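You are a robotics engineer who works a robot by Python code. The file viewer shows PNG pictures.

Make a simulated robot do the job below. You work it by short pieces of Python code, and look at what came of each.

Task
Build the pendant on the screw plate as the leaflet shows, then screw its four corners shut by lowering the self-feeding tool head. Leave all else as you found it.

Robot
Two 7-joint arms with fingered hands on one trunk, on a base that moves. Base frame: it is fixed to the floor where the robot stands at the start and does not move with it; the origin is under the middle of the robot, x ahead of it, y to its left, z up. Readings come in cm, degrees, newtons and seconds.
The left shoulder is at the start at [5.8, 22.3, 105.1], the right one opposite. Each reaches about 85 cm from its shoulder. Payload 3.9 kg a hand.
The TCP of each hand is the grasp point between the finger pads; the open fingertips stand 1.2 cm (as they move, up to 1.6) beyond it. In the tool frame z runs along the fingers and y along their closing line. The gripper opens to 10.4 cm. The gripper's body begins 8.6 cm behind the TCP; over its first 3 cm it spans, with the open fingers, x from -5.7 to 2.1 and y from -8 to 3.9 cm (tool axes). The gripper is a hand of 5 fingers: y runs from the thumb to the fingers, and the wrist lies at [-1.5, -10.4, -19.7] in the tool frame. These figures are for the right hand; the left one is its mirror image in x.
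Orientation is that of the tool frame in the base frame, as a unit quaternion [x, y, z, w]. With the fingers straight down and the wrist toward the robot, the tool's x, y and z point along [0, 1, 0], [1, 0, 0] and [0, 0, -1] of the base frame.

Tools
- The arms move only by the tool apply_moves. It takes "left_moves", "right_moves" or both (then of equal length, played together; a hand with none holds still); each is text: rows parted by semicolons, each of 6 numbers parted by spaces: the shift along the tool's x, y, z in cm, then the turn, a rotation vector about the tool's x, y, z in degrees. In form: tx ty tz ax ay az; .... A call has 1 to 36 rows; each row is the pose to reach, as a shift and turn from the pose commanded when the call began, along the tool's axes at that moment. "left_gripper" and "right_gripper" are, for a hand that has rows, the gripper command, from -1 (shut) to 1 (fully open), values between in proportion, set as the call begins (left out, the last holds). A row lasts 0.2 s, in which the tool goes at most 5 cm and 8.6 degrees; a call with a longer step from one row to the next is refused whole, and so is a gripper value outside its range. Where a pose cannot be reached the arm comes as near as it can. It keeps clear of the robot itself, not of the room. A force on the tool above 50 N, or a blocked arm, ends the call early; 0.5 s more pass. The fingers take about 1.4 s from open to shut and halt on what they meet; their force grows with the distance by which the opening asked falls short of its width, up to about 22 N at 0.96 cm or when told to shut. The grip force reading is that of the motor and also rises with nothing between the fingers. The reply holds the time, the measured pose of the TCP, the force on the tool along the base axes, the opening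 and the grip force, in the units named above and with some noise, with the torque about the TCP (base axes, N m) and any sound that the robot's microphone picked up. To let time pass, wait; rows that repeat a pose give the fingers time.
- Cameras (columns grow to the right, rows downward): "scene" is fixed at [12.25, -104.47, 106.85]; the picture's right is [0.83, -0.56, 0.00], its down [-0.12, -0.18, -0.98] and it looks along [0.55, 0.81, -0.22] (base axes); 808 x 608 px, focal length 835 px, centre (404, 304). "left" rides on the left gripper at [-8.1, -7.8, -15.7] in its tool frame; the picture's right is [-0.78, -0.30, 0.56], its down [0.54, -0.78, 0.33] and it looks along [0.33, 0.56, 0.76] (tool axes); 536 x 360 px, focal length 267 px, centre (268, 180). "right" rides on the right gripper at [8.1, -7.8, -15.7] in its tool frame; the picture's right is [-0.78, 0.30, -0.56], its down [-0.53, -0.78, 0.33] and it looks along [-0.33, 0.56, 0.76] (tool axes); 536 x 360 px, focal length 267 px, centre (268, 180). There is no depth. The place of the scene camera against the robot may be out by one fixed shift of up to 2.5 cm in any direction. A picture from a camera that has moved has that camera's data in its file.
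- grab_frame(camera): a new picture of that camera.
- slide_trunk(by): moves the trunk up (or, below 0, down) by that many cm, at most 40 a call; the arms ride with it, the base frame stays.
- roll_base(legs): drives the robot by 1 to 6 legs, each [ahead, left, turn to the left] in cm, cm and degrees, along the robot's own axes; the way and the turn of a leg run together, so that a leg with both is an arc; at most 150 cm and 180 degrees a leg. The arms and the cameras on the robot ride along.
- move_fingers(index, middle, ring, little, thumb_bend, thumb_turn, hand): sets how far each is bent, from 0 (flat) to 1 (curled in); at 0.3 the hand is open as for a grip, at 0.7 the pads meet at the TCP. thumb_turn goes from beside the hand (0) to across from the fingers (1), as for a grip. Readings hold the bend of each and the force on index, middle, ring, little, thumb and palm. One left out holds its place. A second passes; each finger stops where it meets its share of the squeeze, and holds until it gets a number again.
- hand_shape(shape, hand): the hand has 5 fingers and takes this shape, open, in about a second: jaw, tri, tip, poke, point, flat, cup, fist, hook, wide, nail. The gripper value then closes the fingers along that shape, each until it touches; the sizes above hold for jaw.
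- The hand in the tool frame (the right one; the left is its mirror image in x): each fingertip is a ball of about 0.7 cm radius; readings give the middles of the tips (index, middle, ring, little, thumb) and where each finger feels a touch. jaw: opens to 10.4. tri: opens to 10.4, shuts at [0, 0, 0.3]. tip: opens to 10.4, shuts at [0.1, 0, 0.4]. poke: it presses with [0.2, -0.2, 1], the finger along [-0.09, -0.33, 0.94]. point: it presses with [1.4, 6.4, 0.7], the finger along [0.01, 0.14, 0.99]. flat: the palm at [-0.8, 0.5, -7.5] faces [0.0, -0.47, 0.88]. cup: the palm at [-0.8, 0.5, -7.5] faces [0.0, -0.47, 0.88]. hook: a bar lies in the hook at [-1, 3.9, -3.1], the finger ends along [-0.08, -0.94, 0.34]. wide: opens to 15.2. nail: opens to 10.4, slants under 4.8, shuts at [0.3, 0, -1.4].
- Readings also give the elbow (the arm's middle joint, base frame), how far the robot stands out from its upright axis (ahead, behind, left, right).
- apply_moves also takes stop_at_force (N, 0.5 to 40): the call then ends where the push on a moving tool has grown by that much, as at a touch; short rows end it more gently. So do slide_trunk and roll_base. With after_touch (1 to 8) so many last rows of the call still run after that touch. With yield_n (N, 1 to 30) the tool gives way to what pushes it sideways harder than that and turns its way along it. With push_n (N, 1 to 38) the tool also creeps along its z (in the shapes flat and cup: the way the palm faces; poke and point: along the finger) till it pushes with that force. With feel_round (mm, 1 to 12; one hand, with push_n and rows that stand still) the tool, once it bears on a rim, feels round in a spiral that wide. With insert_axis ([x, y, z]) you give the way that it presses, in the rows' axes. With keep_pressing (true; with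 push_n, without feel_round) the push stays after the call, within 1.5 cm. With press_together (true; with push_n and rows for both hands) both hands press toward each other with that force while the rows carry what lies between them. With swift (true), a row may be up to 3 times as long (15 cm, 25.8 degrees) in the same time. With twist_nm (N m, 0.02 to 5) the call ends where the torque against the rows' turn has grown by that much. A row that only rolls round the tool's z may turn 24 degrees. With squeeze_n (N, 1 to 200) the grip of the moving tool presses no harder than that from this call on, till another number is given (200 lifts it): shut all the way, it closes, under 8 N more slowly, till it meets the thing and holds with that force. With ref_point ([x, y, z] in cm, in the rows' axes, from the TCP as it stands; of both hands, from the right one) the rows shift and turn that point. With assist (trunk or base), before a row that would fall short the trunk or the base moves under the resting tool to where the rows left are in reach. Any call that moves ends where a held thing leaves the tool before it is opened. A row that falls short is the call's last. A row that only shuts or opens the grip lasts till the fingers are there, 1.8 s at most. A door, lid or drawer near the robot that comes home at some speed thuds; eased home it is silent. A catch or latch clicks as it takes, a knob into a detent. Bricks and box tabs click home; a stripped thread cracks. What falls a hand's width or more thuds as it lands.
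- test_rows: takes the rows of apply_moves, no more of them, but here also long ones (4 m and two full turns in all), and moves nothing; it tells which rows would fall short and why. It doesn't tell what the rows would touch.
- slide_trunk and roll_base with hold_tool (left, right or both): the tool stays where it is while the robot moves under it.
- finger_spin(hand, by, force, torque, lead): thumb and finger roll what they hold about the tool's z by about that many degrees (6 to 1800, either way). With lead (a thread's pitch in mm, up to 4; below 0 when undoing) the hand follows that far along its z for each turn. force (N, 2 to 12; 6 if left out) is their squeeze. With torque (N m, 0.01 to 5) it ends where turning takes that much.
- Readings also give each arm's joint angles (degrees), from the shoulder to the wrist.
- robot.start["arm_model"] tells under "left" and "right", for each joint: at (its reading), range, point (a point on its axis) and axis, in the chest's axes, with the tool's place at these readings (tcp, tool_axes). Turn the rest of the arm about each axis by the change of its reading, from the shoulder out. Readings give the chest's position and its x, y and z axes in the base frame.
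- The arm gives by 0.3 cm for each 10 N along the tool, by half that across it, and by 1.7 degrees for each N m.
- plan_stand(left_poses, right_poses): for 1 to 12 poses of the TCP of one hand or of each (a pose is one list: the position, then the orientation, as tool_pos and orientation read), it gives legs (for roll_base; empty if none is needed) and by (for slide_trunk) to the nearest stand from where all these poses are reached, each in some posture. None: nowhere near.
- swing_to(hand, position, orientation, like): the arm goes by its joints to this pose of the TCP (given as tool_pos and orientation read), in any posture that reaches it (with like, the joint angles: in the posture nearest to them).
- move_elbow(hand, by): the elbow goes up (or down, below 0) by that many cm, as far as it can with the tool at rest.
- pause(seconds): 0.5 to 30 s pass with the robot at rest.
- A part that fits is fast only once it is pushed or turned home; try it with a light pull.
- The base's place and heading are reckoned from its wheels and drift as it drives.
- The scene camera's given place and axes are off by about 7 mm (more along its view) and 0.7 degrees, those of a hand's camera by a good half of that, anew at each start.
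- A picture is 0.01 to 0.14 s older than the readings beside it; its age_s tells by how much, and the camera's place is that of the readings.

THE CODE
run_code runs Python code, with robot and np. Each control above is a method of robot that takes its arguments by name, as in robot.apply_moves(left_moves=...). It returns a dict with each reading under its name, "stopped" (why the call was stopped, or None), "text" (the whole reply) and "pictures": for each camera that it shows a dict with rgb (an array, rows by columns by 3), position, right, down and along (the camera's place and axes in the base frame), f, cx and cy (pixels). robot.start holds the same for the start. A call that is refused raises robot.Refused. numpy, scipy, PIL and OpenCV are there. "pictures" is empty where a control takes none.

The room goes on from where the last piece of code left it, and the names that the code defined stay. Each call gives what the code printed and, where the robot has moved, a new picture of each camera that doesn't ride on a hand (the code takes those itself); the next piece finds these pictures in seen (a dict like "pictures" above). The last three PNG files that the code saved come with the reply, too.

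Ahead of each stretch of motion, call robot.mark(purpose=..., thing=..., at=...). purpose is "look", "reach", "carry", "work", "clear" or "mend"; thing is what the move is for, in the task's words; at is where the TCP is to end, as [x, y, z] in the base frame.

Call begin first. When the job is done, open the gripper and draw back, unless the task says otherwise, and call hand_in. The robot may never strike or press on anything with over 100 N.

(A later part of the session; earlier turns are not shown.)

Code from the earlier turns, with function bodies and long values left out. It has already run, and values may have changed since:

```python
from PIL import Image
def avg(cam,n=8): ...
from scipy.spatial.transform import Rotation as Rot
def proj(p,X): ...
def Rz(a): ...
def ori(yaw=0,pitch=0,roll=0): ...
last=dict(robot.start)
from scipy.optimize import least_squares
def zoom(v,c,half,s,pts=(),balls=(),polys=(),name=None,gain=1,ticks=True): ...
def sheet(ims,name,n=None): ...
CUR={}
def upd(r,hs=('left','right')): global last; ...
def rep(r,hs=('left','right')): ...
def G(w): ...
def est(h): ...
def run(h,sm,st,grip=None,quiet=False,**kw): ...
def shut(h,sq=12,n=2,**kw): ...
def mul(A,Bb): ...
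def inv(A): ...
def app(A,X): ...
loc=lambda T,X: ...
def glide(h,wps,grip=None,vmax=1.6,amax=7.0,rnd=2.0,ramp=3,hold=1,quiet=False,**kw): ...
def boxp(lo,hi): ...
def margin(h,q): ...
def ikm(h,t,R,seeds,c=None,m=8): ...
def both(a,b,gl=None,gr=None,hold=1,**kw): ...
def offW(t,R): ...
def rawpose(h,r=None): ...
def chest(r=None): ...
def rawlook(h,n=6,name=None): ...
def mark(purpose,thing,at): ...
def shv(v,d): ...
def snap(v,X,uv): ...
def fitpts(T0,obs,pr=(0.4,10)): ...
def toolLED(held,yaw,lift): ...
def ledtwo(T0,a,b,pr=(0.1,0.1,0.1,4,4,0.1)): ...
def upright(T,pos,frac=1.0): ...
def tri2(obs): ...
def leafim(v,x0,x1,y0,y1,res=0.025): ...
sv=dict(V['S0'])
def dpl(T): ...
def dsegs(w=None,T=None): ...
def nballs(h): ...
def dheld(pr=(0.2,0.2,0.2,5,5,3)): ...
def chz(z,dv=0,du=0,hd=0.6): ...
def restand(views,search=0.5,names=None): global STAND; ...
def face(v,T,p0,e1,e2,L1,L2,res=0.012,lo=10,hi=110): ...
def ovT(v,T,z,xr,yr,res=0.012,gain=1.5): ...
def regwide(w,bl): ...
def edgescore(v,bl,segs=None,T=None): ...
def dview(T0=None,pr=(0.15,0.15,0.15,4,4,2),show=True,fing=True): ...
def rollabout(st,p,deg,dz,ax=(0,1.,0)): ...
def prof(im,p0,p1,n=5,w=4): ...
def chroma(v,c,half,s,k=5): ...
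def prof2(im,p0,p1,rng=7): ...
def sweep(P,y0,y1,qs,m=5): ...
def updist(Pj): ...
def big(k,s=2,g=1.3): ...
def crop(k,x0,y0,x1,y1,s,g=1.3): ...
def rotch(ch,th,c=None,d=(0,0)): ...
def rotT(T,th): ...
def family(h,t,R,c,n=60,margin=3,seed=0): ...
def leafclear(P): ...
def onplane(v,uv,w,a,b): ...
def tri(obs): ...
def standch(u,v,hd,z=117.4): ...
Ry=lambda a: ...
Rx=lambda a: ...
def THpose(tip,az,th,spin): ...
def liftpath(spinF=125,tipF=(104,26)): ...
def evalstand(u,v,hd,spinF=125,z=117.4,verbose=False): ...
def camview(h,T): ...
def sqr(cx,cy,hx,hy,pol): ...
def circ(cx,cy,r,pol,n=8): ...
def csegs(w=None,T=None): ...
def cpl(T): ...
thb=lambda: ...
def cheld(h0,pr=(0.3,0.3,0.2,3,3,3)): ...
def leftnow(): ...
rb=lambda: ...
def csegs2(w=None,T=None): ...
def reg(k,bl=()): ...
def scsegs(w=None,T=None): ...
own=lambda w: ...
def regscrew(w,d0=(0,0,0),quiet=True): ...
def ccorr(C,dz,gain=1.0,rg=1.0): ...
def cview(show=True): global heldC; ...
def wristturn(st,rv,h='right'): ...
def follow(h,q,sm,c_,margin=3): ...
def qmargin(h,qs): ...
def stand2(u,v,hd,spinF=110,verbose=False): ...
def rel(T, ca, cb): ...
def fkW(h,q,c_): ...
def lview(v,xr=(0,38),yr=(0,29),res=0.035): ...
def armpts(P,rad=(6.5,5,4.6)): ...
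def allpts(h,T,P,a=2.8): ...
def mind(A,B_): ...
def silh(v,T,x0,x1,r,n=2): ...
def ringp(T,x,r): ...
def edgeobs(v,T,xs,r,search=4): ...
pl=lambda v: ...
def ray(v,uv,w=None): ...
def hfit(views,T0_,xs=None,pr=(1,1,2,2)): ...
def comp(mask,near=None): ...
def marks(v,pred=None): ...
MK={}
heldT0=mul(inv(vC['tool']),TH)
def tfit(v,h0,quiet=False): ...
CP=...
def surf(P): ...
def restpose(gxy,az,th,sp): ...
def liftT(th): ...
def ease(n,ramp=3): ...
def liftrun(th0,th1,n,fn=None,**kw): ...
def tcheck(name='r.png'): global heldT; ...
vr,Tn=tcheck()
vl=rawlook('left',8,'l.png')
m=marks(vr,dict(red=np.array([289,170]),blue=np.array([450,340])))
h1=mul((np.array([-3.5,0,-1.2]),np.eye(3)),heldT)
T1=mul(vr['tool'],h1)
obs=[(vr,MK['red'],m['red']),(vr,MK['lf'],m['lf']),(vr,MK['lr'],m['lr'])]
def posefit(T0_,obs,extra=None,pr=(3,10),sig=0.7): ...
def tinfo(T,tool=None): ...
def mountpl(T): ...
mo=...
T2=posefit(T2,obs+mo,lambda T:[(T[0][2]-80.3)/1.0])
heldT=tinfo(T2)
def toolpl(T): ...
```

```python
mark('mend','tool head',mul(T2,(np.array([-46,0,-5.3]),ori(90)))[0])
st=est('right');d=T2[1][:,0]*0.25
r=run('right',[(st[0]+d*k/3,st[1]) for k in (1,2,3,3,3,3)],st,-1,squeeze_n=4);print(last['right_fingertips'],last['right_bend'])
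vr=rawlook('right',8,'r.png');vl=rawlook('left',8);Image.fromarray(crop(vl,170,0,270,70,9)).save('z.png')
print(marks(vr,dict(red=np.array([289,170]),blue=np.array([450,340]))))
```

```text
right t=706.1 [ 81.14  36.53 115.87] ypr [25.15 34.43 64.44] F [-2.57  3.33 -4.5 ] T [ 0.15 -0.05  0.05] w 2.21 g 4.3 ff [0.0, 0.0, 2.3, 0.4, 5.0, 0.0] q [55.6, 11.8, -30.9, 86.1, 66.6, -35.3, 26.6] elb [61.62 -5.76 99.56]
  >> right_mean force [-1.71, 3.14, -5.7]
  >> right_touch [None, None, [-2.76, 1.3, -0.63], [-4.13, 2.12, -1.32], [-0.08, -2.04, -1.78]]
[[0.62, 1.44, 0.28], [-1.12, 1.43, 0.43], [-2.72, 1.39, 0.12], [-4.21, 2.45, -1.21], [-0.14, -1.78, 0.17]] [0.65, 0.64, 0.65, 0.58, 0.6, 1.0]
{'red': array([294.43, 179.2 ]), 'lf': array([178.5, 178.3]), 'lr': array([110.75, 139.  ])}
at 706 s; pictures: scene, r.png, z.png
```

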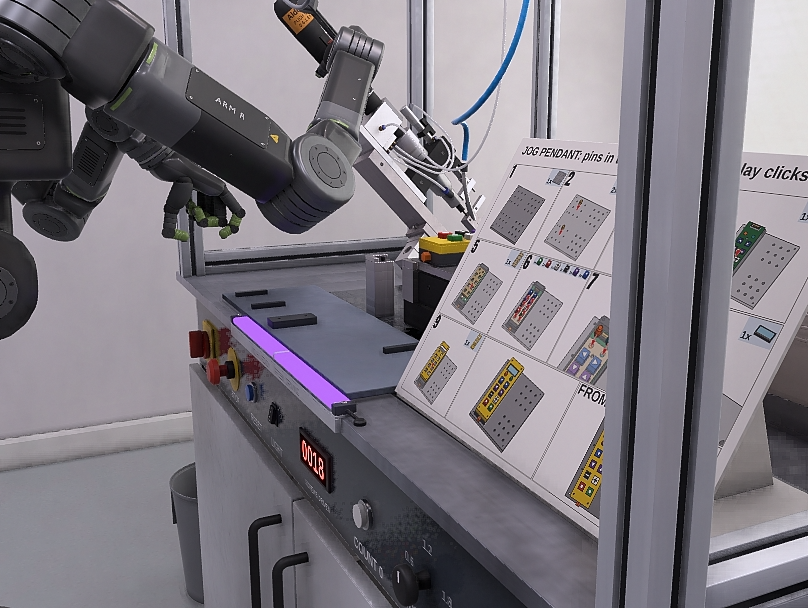

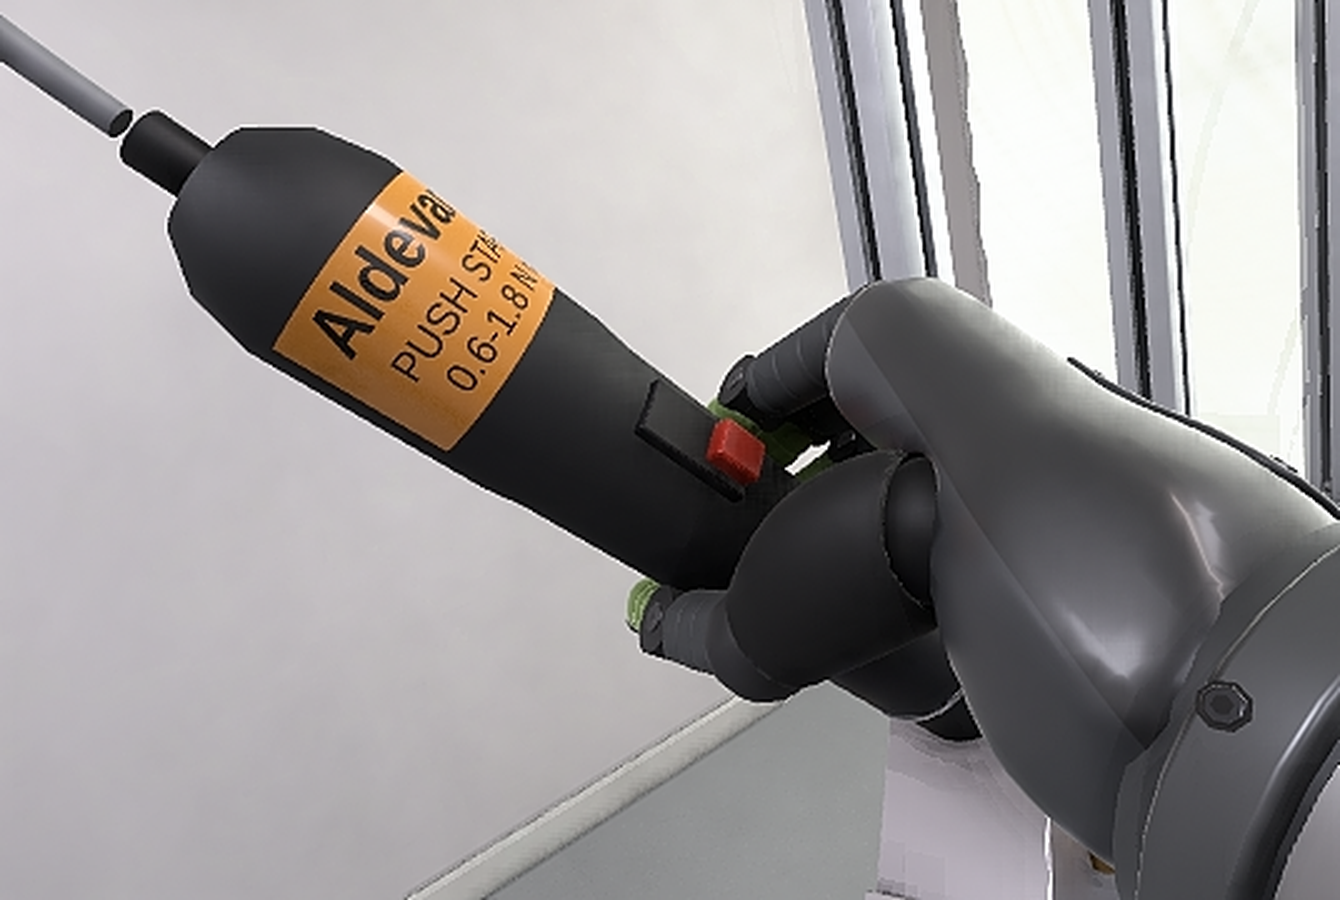

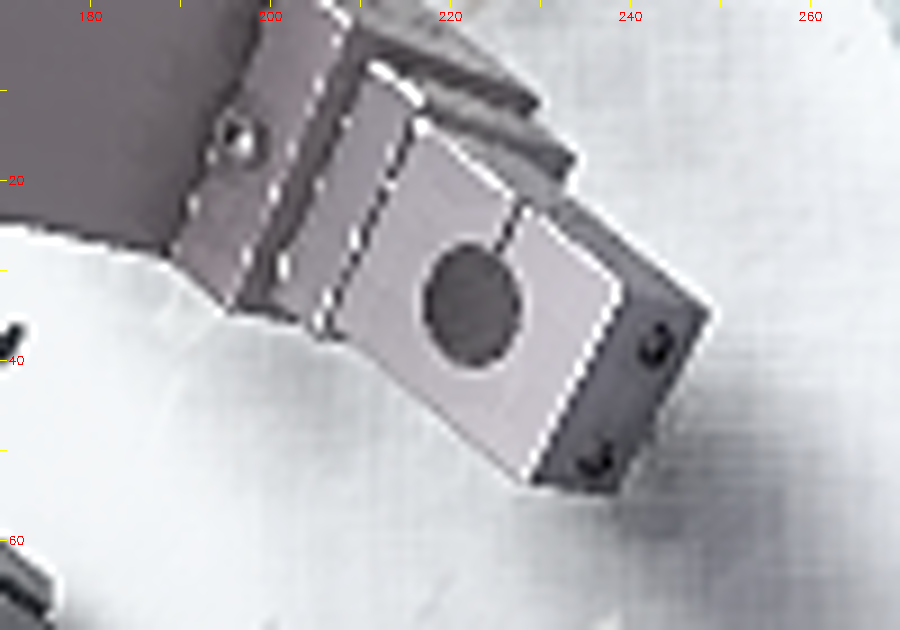

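```python
def robs(v,pred):
    m=marks(v,pred);return [(v,MK[k],m[k]) for k in m if k in('red','lf','lr') or np.linalg.norm(m[k]-pred['blue'])<40]
def predm(v,T): return {k:proj(v,app(T,MK[k])) for k in MK}
mo=[(vl,X,uv-[0,0.4]) for _,X,uv in mo]
T2=posefit(T2,robs(vr,predm(vr,T2))[:1]+[o for o in robs(vr,predm(vr,T2)) if o[1] is MK['lf'] or o[1] is MK['lr']]+mo,lambda T:[(T[0][2]-80.3)/1.0]);heldT=tinfo(T2)
Hg=mul(T2,(np.array([-45.8,0.1,-2.4]),ori(90)));print(Hg[0]-CUR['right'][0],Rot.from_matrix(CUR['right'][1].T@Hg[1]).as_rotvec(degrees=True))
st=est('right');off=st[0]-CUR['right'][0]
r=glide('right',[(Hg[0]+off,Hg[1])],grip=-1,vmax=0.5,amax=1.2,rnd=0.3,ramp=2,hold=2,squeeze_n=2);print(last['right_fingertips'],last['right_bend'])
vr=rawlook('right',8,'r.png');vl=rawlook('left',8);Image.fromarray(crop(vl,170,0,270,70,9)).save('z.png')
```

```text
res [ 0.6  1.4 -1.9 -0.4  1.1 -0.5 -0.5  1.6  0.1 -1.2  0.4 -0.1 -0.5 -0.8 -0.  -0.7 -0.1  0.4 -0.4]
az,th,spin [-5.1 47.3 63.1] tip [115.02  31.17  79.87] corner z [79.96 81.1 ] [92.1  26.91 79.96] grip x -49.81 axis in tool [ 0.05 -0.27 -2.3 ] rot [-2.3  5.1  4.3]
[ 2.32 -0.2  -2.93] [ 2.16  5.3  -4.05]
right t=708.4 [ 83.29  36.47 113.18] ypr [29.62 37.14 67.42] F [-4.73  5.41  1.3 ] T [ 0.   -0.03  0.03] w 2.46 g 2.3 ff [1.9, 0.9, 2.1, 0.1, 4.4, 0.0] q [55.1, 8.7, -26.2, 73.0, 91.9, -38.0, -4.2] elb [61.28 -4.27 99.02]
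  >> right_mean force [-3.43, 6.42, 1.17]
  >> right_touch [[0.62, 1.6, -0.13], [-1.02, 1.27, 0.05], [-2.76, 1.37, -0.35], None, [0.21, -1.89, -0.58]]
[[0.6, 1.81, 0.31], [-1.15, 1.72, 0.44], [-2.79, 1.69, 0.12], [-4.33, 2.6, -1.15], [0.15, -2.26, 0.28]] [0.61, 0.62, 0.62, 0.57, 0.6, 1.0]
at 708 s; pictures: scene, r.png, z.png
```

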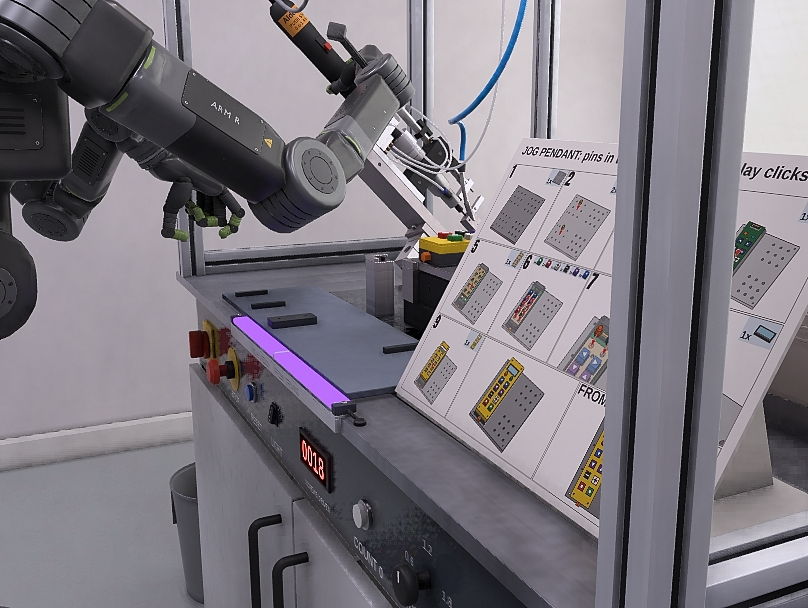

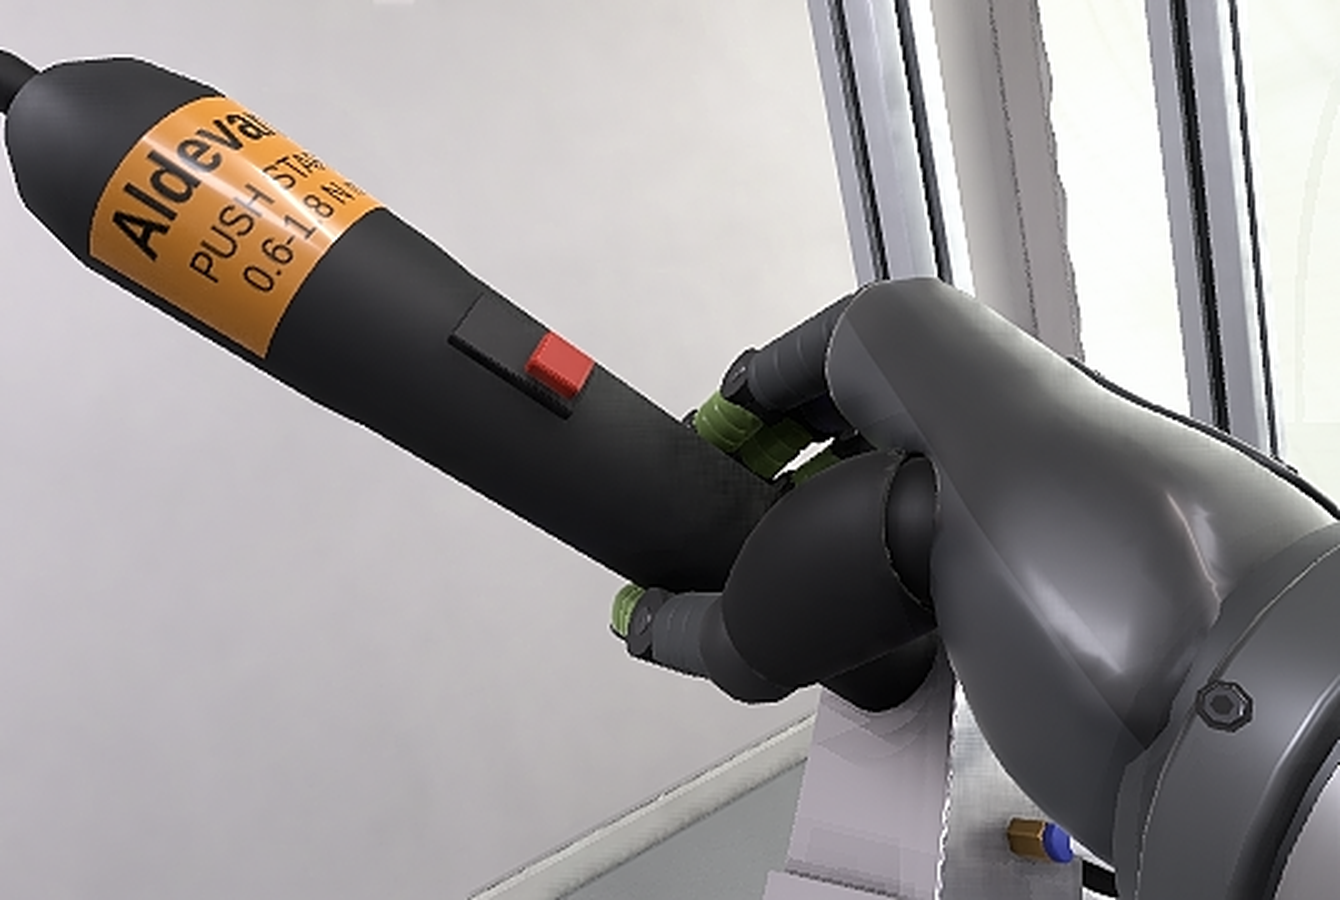

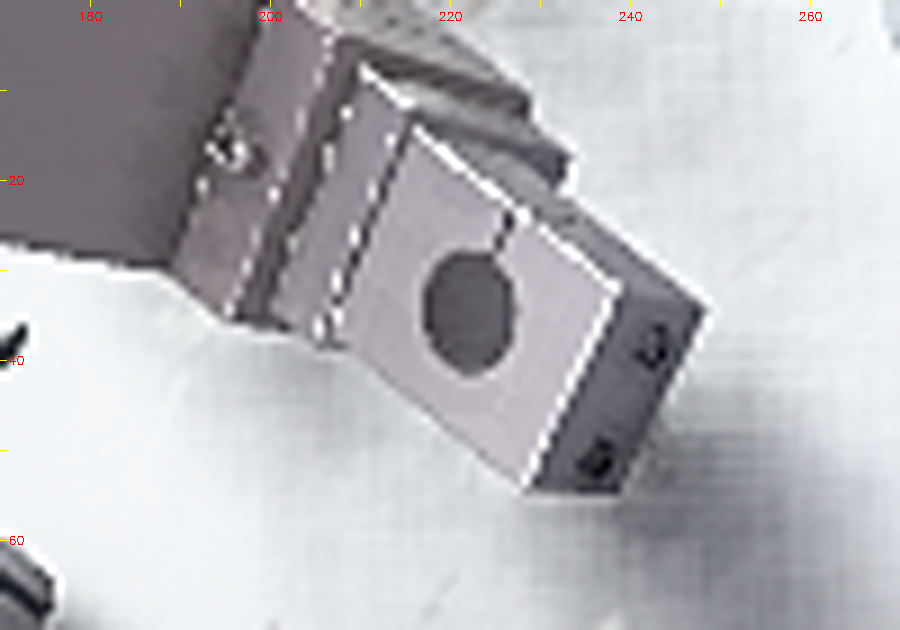

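```python
r=shut('right',200,3)
r=upd(robot.move_fingers(index=0.95,middle=0.95,ring=0.95,little=0.95,hand='right'),('right',));rep(r,('right',));print(last['right_fingertips'],last['right_bend'])
vr=rawlook('right',8,'r.png');vl=rawlook('left',8);Image.fromarray(crop(vl,170,0,270,70,9)).save('z.png')
```

```text
right t=709.3 [ 83.3   36.23 113.06] ypr [29.53 37.14 67.33] F [-5.78  5.04 -1.5 ] T [ 0.06 -0.07  0.02] w 2.15 g 22.2 ff [11.8, 4.4, 3.2, 0.0, 21.6, 0.0] q [55.0, 8.7, -26.2, 73.1, 91.9, -37.9, -4.3] elb [61.32 -4.29 99.01]
  >> right_mean force [-4.26, 6.18, -0.38]
  >> right_touch [[0.62, 1.66, -0.41], [-1.09, 1.17, -0.07], [-2.74, 1.36, -0.38], None, [0.22, -1.76, -0.73]]
[[0.58, 1.74, 0.42], [-1.08, 1.54, 0.38], [-2.66, 1.65, 0.08], [-4.36, 2.58, -1.15], [0.21, -1.8, 0.27]]
right t=710.4 [ 83.43  36.39 112.97] ypr [30.   37.76 67.32] F [-1.66  3.99 -2.4 ] T [ 0.24 -0.4   0.3 ] w 1.39 g 25.1 ff [8.3, 3.5, 3.2, 10.2, 24.9, 0.0] q [55.0, 8.5, -25.7, 72.6, 92.8, -38.4, -6.1] elb [61.29 -3.82 99.21]
  >> right_mean force [-2.92, 5.02, -2.06]
  >> right_touch [[0.9, 2.04, -1.62], [-1.13, 0.76, -0.49], [-2.73, 1.1, -0.77], [-4.49, 1.54, -1.54], [0.13, -1.79, -1.28]]
[[0.63, 1.31, 0.4], [-1.13, 0.88, 0.12], [-2.83, 1.14, -0.08], [-4.52, 1.71, -1.12], [0.09, -1.56, 0.25]] [0.67, 0.7, 0.69, 0.63, 0.62, 1.0]
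at 711 s; pictures: scene, r.png, z.png
```

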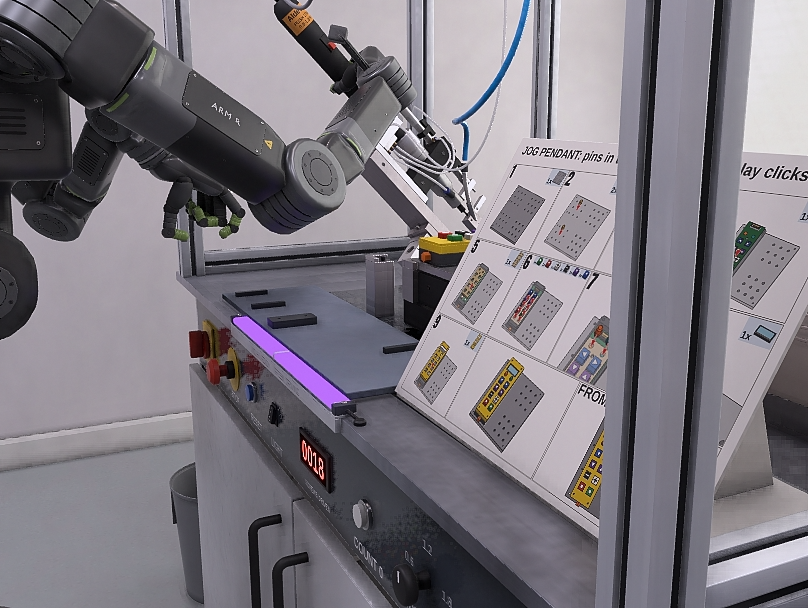

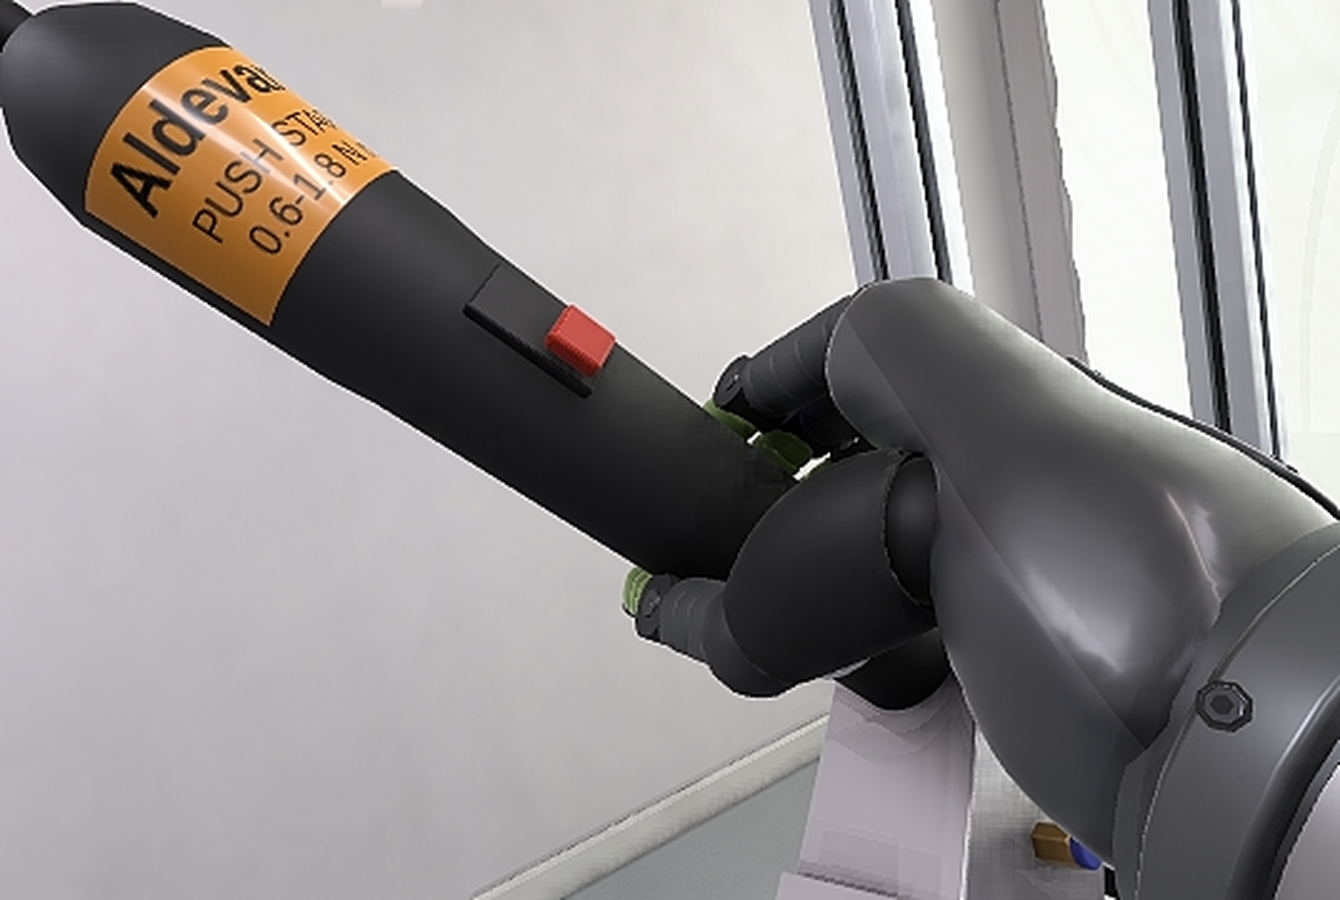

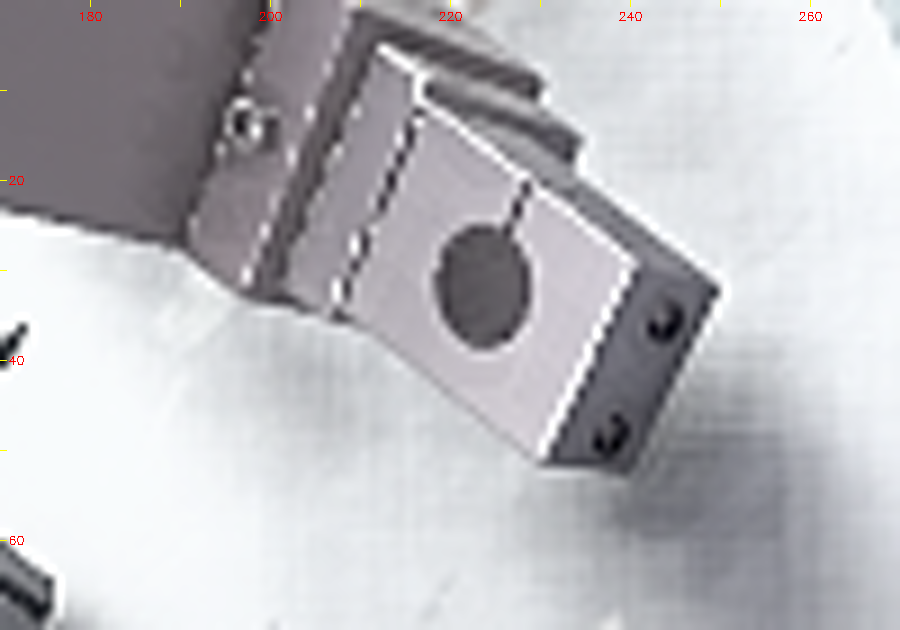

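```python
def fing(h,**k):
    r=upd(robot.move_fingers(hand=h,**k),(h,));rep(r,(h,));print(last[h+'_fingertips'],last[h+'_bend']);return r
r=fing('right',index=0.62,little=0.58)
r=fing('right',middle=0.95,ring=0.95,thumb_bend=0.95)
vr=rawlook('right',8,'r.png');vl=rawlook('left',8);Image.fromarray(crop(vl,170,0,270,70,9)).save('z.png')
```

```text
right t=713.1 [ 83.46  36.2  112.7 ] ypr [29.87 37.29 67.36] F [-1.48  2.9  -7.7 ] T [ 0.22 -0.21  0.17] w 1.56 g 15.2 ff [0.0, 6.1, 7.7, 0.1, 16.7, 0.1] q [54.7, 8.6, -25.9, 72.8, 92.5, -38.3, -5.5] elb [61.14 -4.48 99.04]
  >> right_mean force [-1.79, 3.94, -6.87]
  >> right_touch [None, [-1.06, 1.06, -0.68], [-2.94, 1.53, -1.11], None, [0.02, -1.49, -2.04]]
[[0.61, 2.13, 0.21], [-1.14, 0.75, -0.01], [-2.88, 0.95, -0.16], [-4.73, 2.37, -1.17], [0.05, -0.93, 0.11]] [0.61, 0.71, 0.69, 0.57, 0.63, 1.0]
right t=714.0 [ 83.49  36.19 112.68] ypr [29.61 37.21 67.34] F [-1.65  3.28 -8.1 ] T [ 0.28 -0.13  0.16] w 1.9 g 14.0 ff [0.0, 6.0, 7.7, 0.0, 14.7, 0.1] q [54.7, 8.7, -25.9, 72.8, 92.4, -38.2, -5.2] elb [61.14 -4.48 99.04]
  >> right_mean force [-1.76, 3.93, -7.14]
  >> right_touch [None, [-0.95, 0.93, -0.86], [-2.82, 1.26, -1.26], None, [-0.06, -1.55, -2.16]]
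[[0.65, 2.0, 0.19], [-0.9, 0.43, -0.19], [-2.72, 0.74, -0.35], [-4.73, 2.37, -1.17], [-0.13, -1.27, 0.33]] [0.62, 0.72, 0.71, 0.58, 0.68, 1.0]
at 715 s; pictures: scene, r.png, z.png
```

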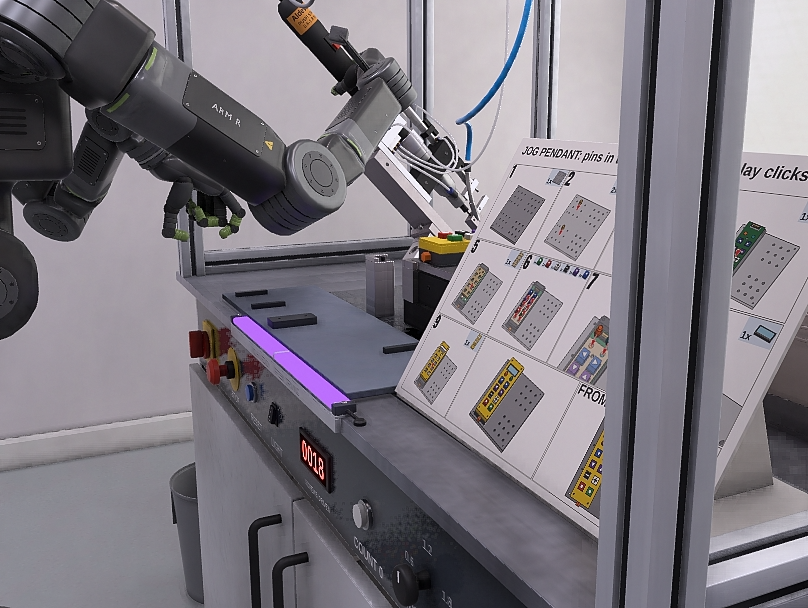

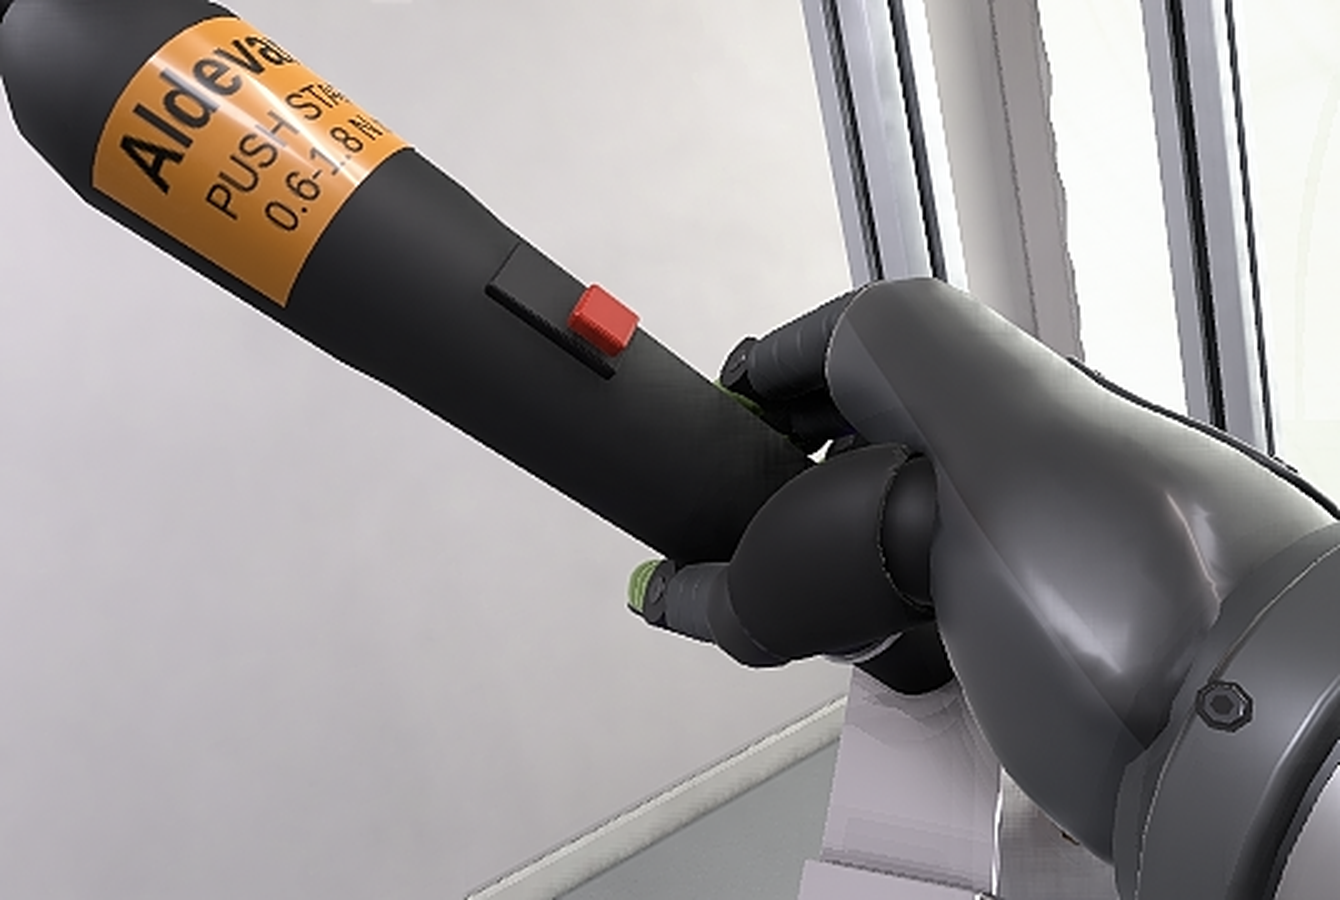

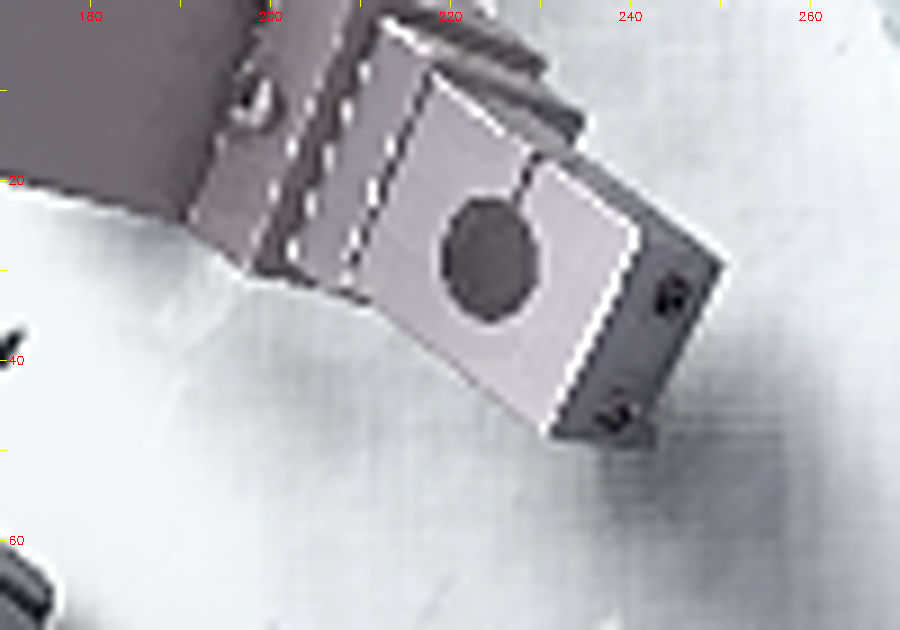

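```python
r=fing('right',thumb_bend=0.56)
r=fing('right',middle=0.95,ring=0.95)
vr=rawlook('right',8,'r.png');vl=rawlook('left',8);Image.fromarray(crop(vl,170,0,270,70,9)).save('z.png')
```

```text
right t=716.2 [ 83.39  36.59 112.72] ypr [29.93 36.87 67.75] F [-3.5   7.23  1.  ] T [ 0.09 -0.01  0.17] w 3.45 g 3.6 ff [0.0, 3.2, 3.2, 0.0, 0.0, 0.1] q [55.0, 8.2, -25.7, 72.0, 93.1, -38.6, -5.8] elb [61.21 -3.82 98.96]
  >> right_mean force [-0.63, 5.96, -1.23]
  >> right_touch [None, [-0.86, 0.55, -0.61], [-2.68, 0.78, -0.77], None, None]
[[0.65, 2.0, 0.19], [-0.82, 0.65, 0.01], [-2.62, 0.79, -0.31], [-4.73, 2.37, -1.17], [-0.16, -2.9, 0.36]] [0.62, 0.71, 0.7, 0.58, 0.57, 1.0]
right t=717.5 [ 83.24  36.48 112.78] ypr [29.92 37.   67.85] F [-2.5   6.69  1.3 ] T [ 0.05 -0.02  0.05] w 3.68 g 3.0 ff [0.1, 3.0, 3.1, 0.0, 0.7, 0.0] q [54.9, 8.2, -25.7, 72.2, 93.1, -38.5, -5.6] elb [61.08 -3.84 98.88]
  >> right_mean force [-1.37, 6.82, 0.94]
  >> right_touch [None, [-0.99, -0.25, -0.89], [-2.68, 0.07, -1.09], None, [-0.01, -2.85, -2.59]]
[[0.65, 2.0, 0.19], [-0.97, -0.05, -0.53], [-2.62, 0.16, -0.55], [-4.73, 2.37, -1.17], [-0.07, -3.15, 0.39]] [0.62, 0.74, 0.73, 0.58, 0.56, 1.0]
at 718 s; pictures: scene, r.png, z.png
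```

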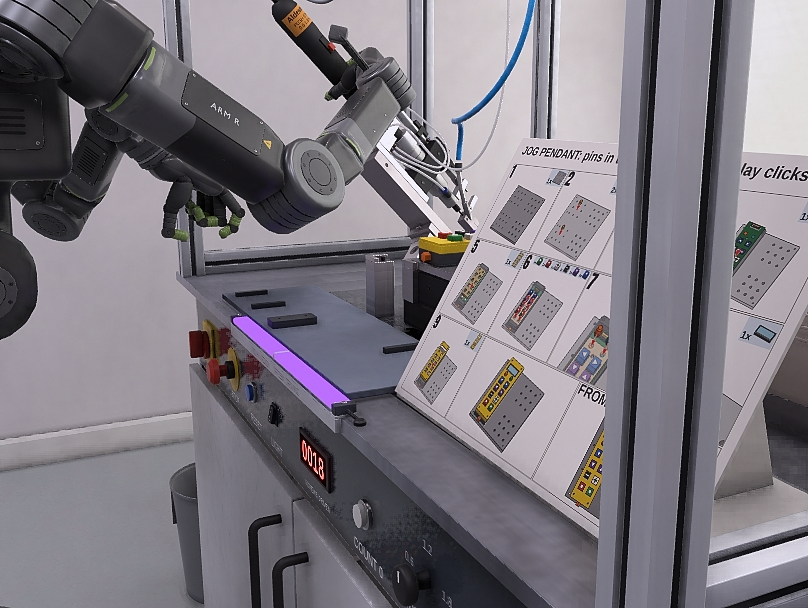

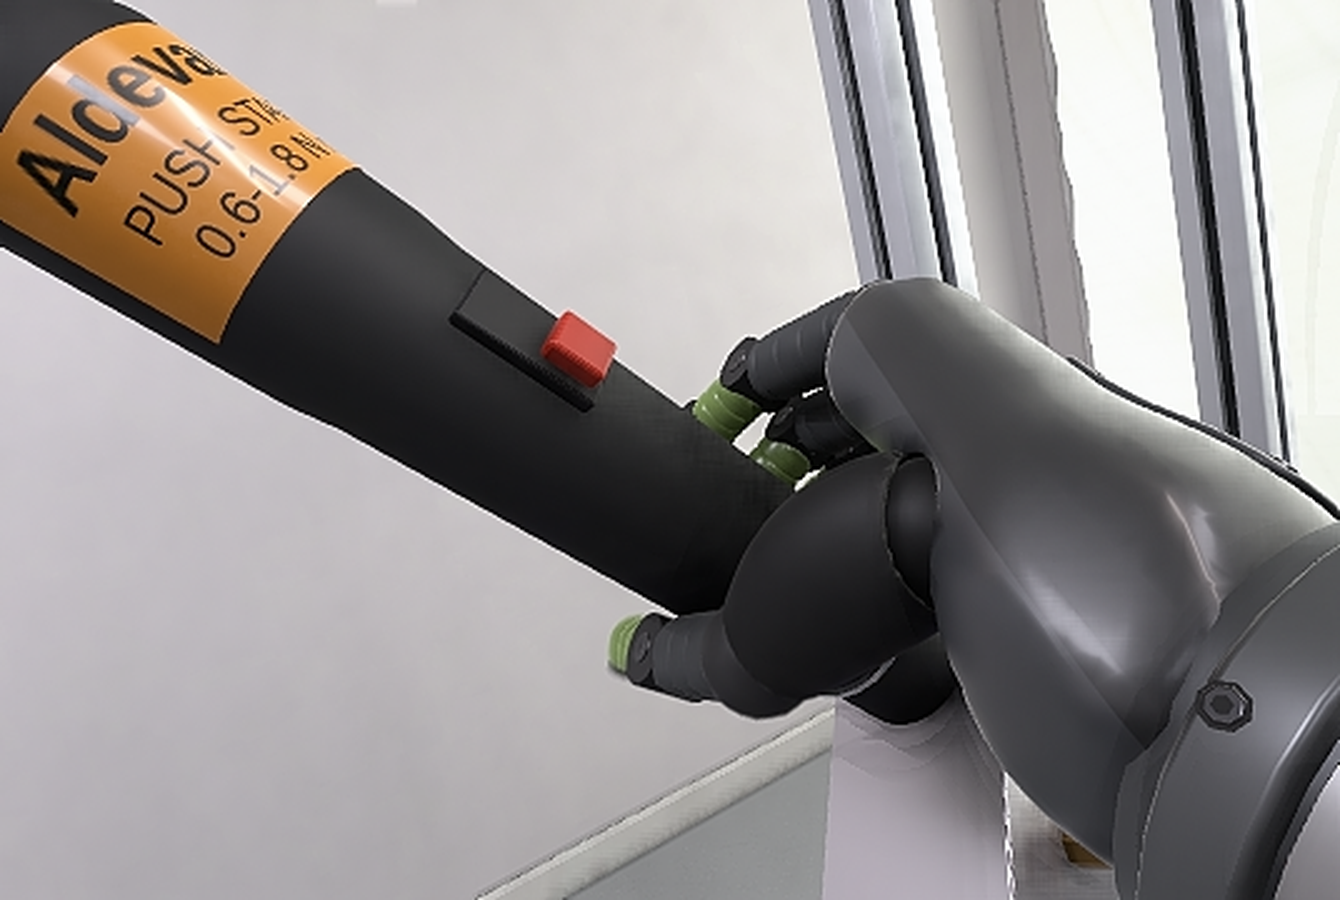

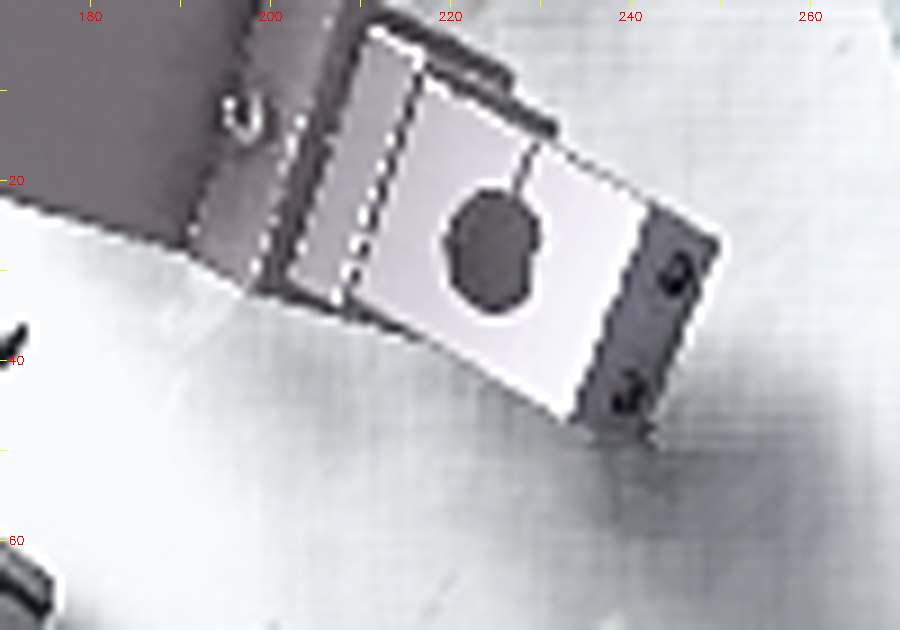

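```python
def mobs(v,uvs):
    X=([-19,-12.7,1.85],[-19,-12.7,-1.85],[-19,-17.5,1.85],[-19,-17.5,-1.85],[-15.3,-17.5,1.85],[-15.3,-17.5,-1.85]);return [(v,np.array(x),np.array(u)) for x,u in zip(X,uvs) if u is not None]
def robs(v,T):
    m=marks(v,predm(v,T));return [(v,MK[k],m[k]) for k in m if k in('red','lf') or (k=='lr' and m[k][0]>5) or (k=='blue' and np.linalg.norm(m[k]-proj(v,app(T,MK[k])))<25)]
mo=mobs(vl,[(217,8),(208,33.5),(242.5,22.5),(233.3,46.5),(250,27),(242,49.5)])
sv['rgb']=avg('scene',8)['rgb']
T3=posefit(T2,robs(vr,T2)+mo,lambda T:[(app(T,CP[5])[2]-80.0)/0.3]);heldT=tinfo(T3)
sheet([zoom(sv,(385,140),140,3,polys=toolpl(T3)),zoom(vl,(220,35),60,7,polys=toolpl(T3))],'z.png')
```

```text
res [-0.   0.2 -0.  -0.3 -0.6  1.3  1.2 -1.  -0.5  0.7  0.1  0.1  0.3 -0.1 -0.3 -1.1 -0.1]
az,th,spin [-0.8 46.2 59. ] tip [115.21  33.12  79.97] corner z [79.98 81.3 ] [92.99 26.03 79.98] grip x -45.81 axis in tool [-0.03 -0.92 -2.7 ] rot [-7.   1.1  2.7]
at 718 s; pictures: z.png
```

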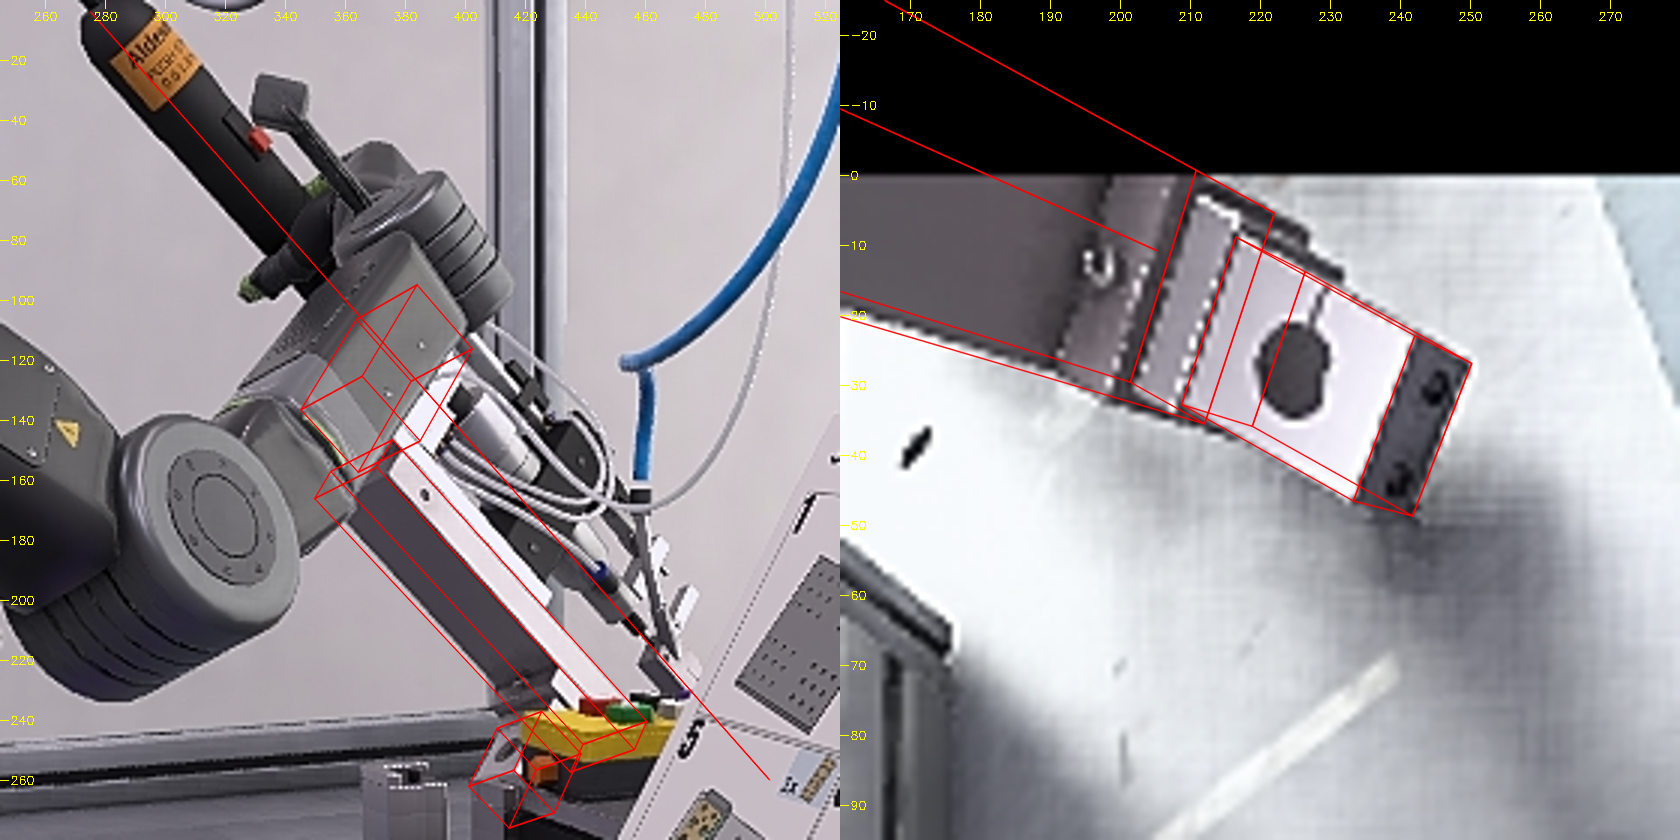

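```python
def mkT(az,th,sp,tip): return (np.array(tip,float),Rz(az)@Ry(th)@Rx(sp))
data=[(mkT(-9.8,3.4,0.2,[123.78,27.45,81.76]),[79.03,35.24,83],[1.46,0.15,-20.13],[0,0.21,0.2],([-12.5,-7.6,-2.65],[-12.7,-10,-2.65])),
(mkT(-8.9,27.9,21,[120.6,28.4,80.3]),[80,35.55,100.3],[2.95,-1.87,-23.05],[0.1,0.11,0.08],(CP[0],CP[5])),
(mkT(-5,47.5,63.4,[114.7,30.96,79.8]),[81.18,36.42,115.06],[2.0,-0.8,-22.4],[0.47,-0.02,0.09],(CP[0],CP[5])),
(mkT(-5.1,47.3,63.1,[115.0,31.17,79.87]),[81.14,36.53,115.87],[-2.57,3.33,-4.5],[0.15,-0.05,0.05],(CP[0],CP[5])),
(T3,[83.24,36.48,112.78],[-2.4,6.6,1.0],[0.05,-0.02,0.05],(CP[0],CP[5]))]
A=[];b=[]
for T,p,f,tq,(a1,a2) in data:
    P1,P2=app(T,a1),app(T,a2);n=(P2-P1)/np.linalg.norm(P2-P1);g=np.array([0,0,-1.])
    mh=-(np.cross(np.array(p)-P1,f)+100*np.array(tq))@n
    A.append([np.cross(T[0]-P1,g)@n,np.cross(T[1][:,0],g)@n,np.cross(T[1][:,1],g)@n]);b.append(-mh)
A=np.array(A);b=np.array(b);print(A,b)
x=np.linalg.lstsq(A,b,rcond=None)[0];print('W',x[0],'com',x[1]/x[0],x[2]/x[0],A@x-b)
for W_ in (24,28,32,36):
    y=np.linalg.lstsq(A[:,1:]*W_,b-A[:,0]*W_,rcond=None)[0];print(W_,y,A@np.r_[W_,y*W_]-b)
```

```text
[[-11.96  -0.99   0.08]
 [  0.    -0.59   0.58]
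 [  0.    -0.18   0.26]
 [  0.    -0.18   0.26]
 [  0.    -0.22   0.29]] [645.81 574.15 169.34 171.97 213.09]
W 28.857311858082642 com -34.61657299044004 -1.139718345025243 [-0.    0.25  1.12  1.58 -2.89]
24 [-39.03   0.98] [ 0.84 -4.16  4.44  4.85 -0.22]
28 [-35.28  -0.82] [ 0.15 -0.53  1.7   2.15 -2.42]
32 [-32.48  -2.17] [-0.55  3.11 -1.03 -0.54 -4.63]
36 [-30.29  -3.21] [-1.24  6.74 -3.77 -3.23 -6.83]
at 718 s; pictures: none, as the robot has not moved
```

```python
r=fing('right',index=0.95,middle=0.95,ring=0.95,little=0.95)
vr=rawlook('right',8,'r.png');vl=rawlook('left',8);Image.fromarray(crop(vl,170,0,270,70,9)).save('z.png')
```

```text
right t=719.4 [ 83.22  36.47 112.8 ] ypr [29.96 37.6  67.99] F [-1.99  6.67  1.1 ] T [ 0.16 -0.21  0.17] w 1.78 g 12.7 ff [4.7, 2.5, 2.9, 6.9, 9.8, 0.0] q [54.8, 8.0, -25.4, 72.0, 93.7, -38.7, -6.9] elb [61.02 -3.84 99.06]
  >> right_mean force [-2.34, 6.63, 0.46]
  >> right_touch [[0.48, -0.58, -1.54], [-1.03, -0.85, -1.43], [-2.63, -0.4, -1.49], [-3.82, 0.23, -1.78], [0.2, -3.37, -3.21]]
[[0.53, -0.77, -0.98], [-0.99, -0.75, -0.99], [-2.62, -0.38, -1.02], [-4.08, 0.5, -1.58], [-0.03, -3.61, 0.49]] [0.78, 0.77, 0.75, 0.73, 0.54, 1.0]
at 720 s; pictures: scene, r.png, z.png
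```

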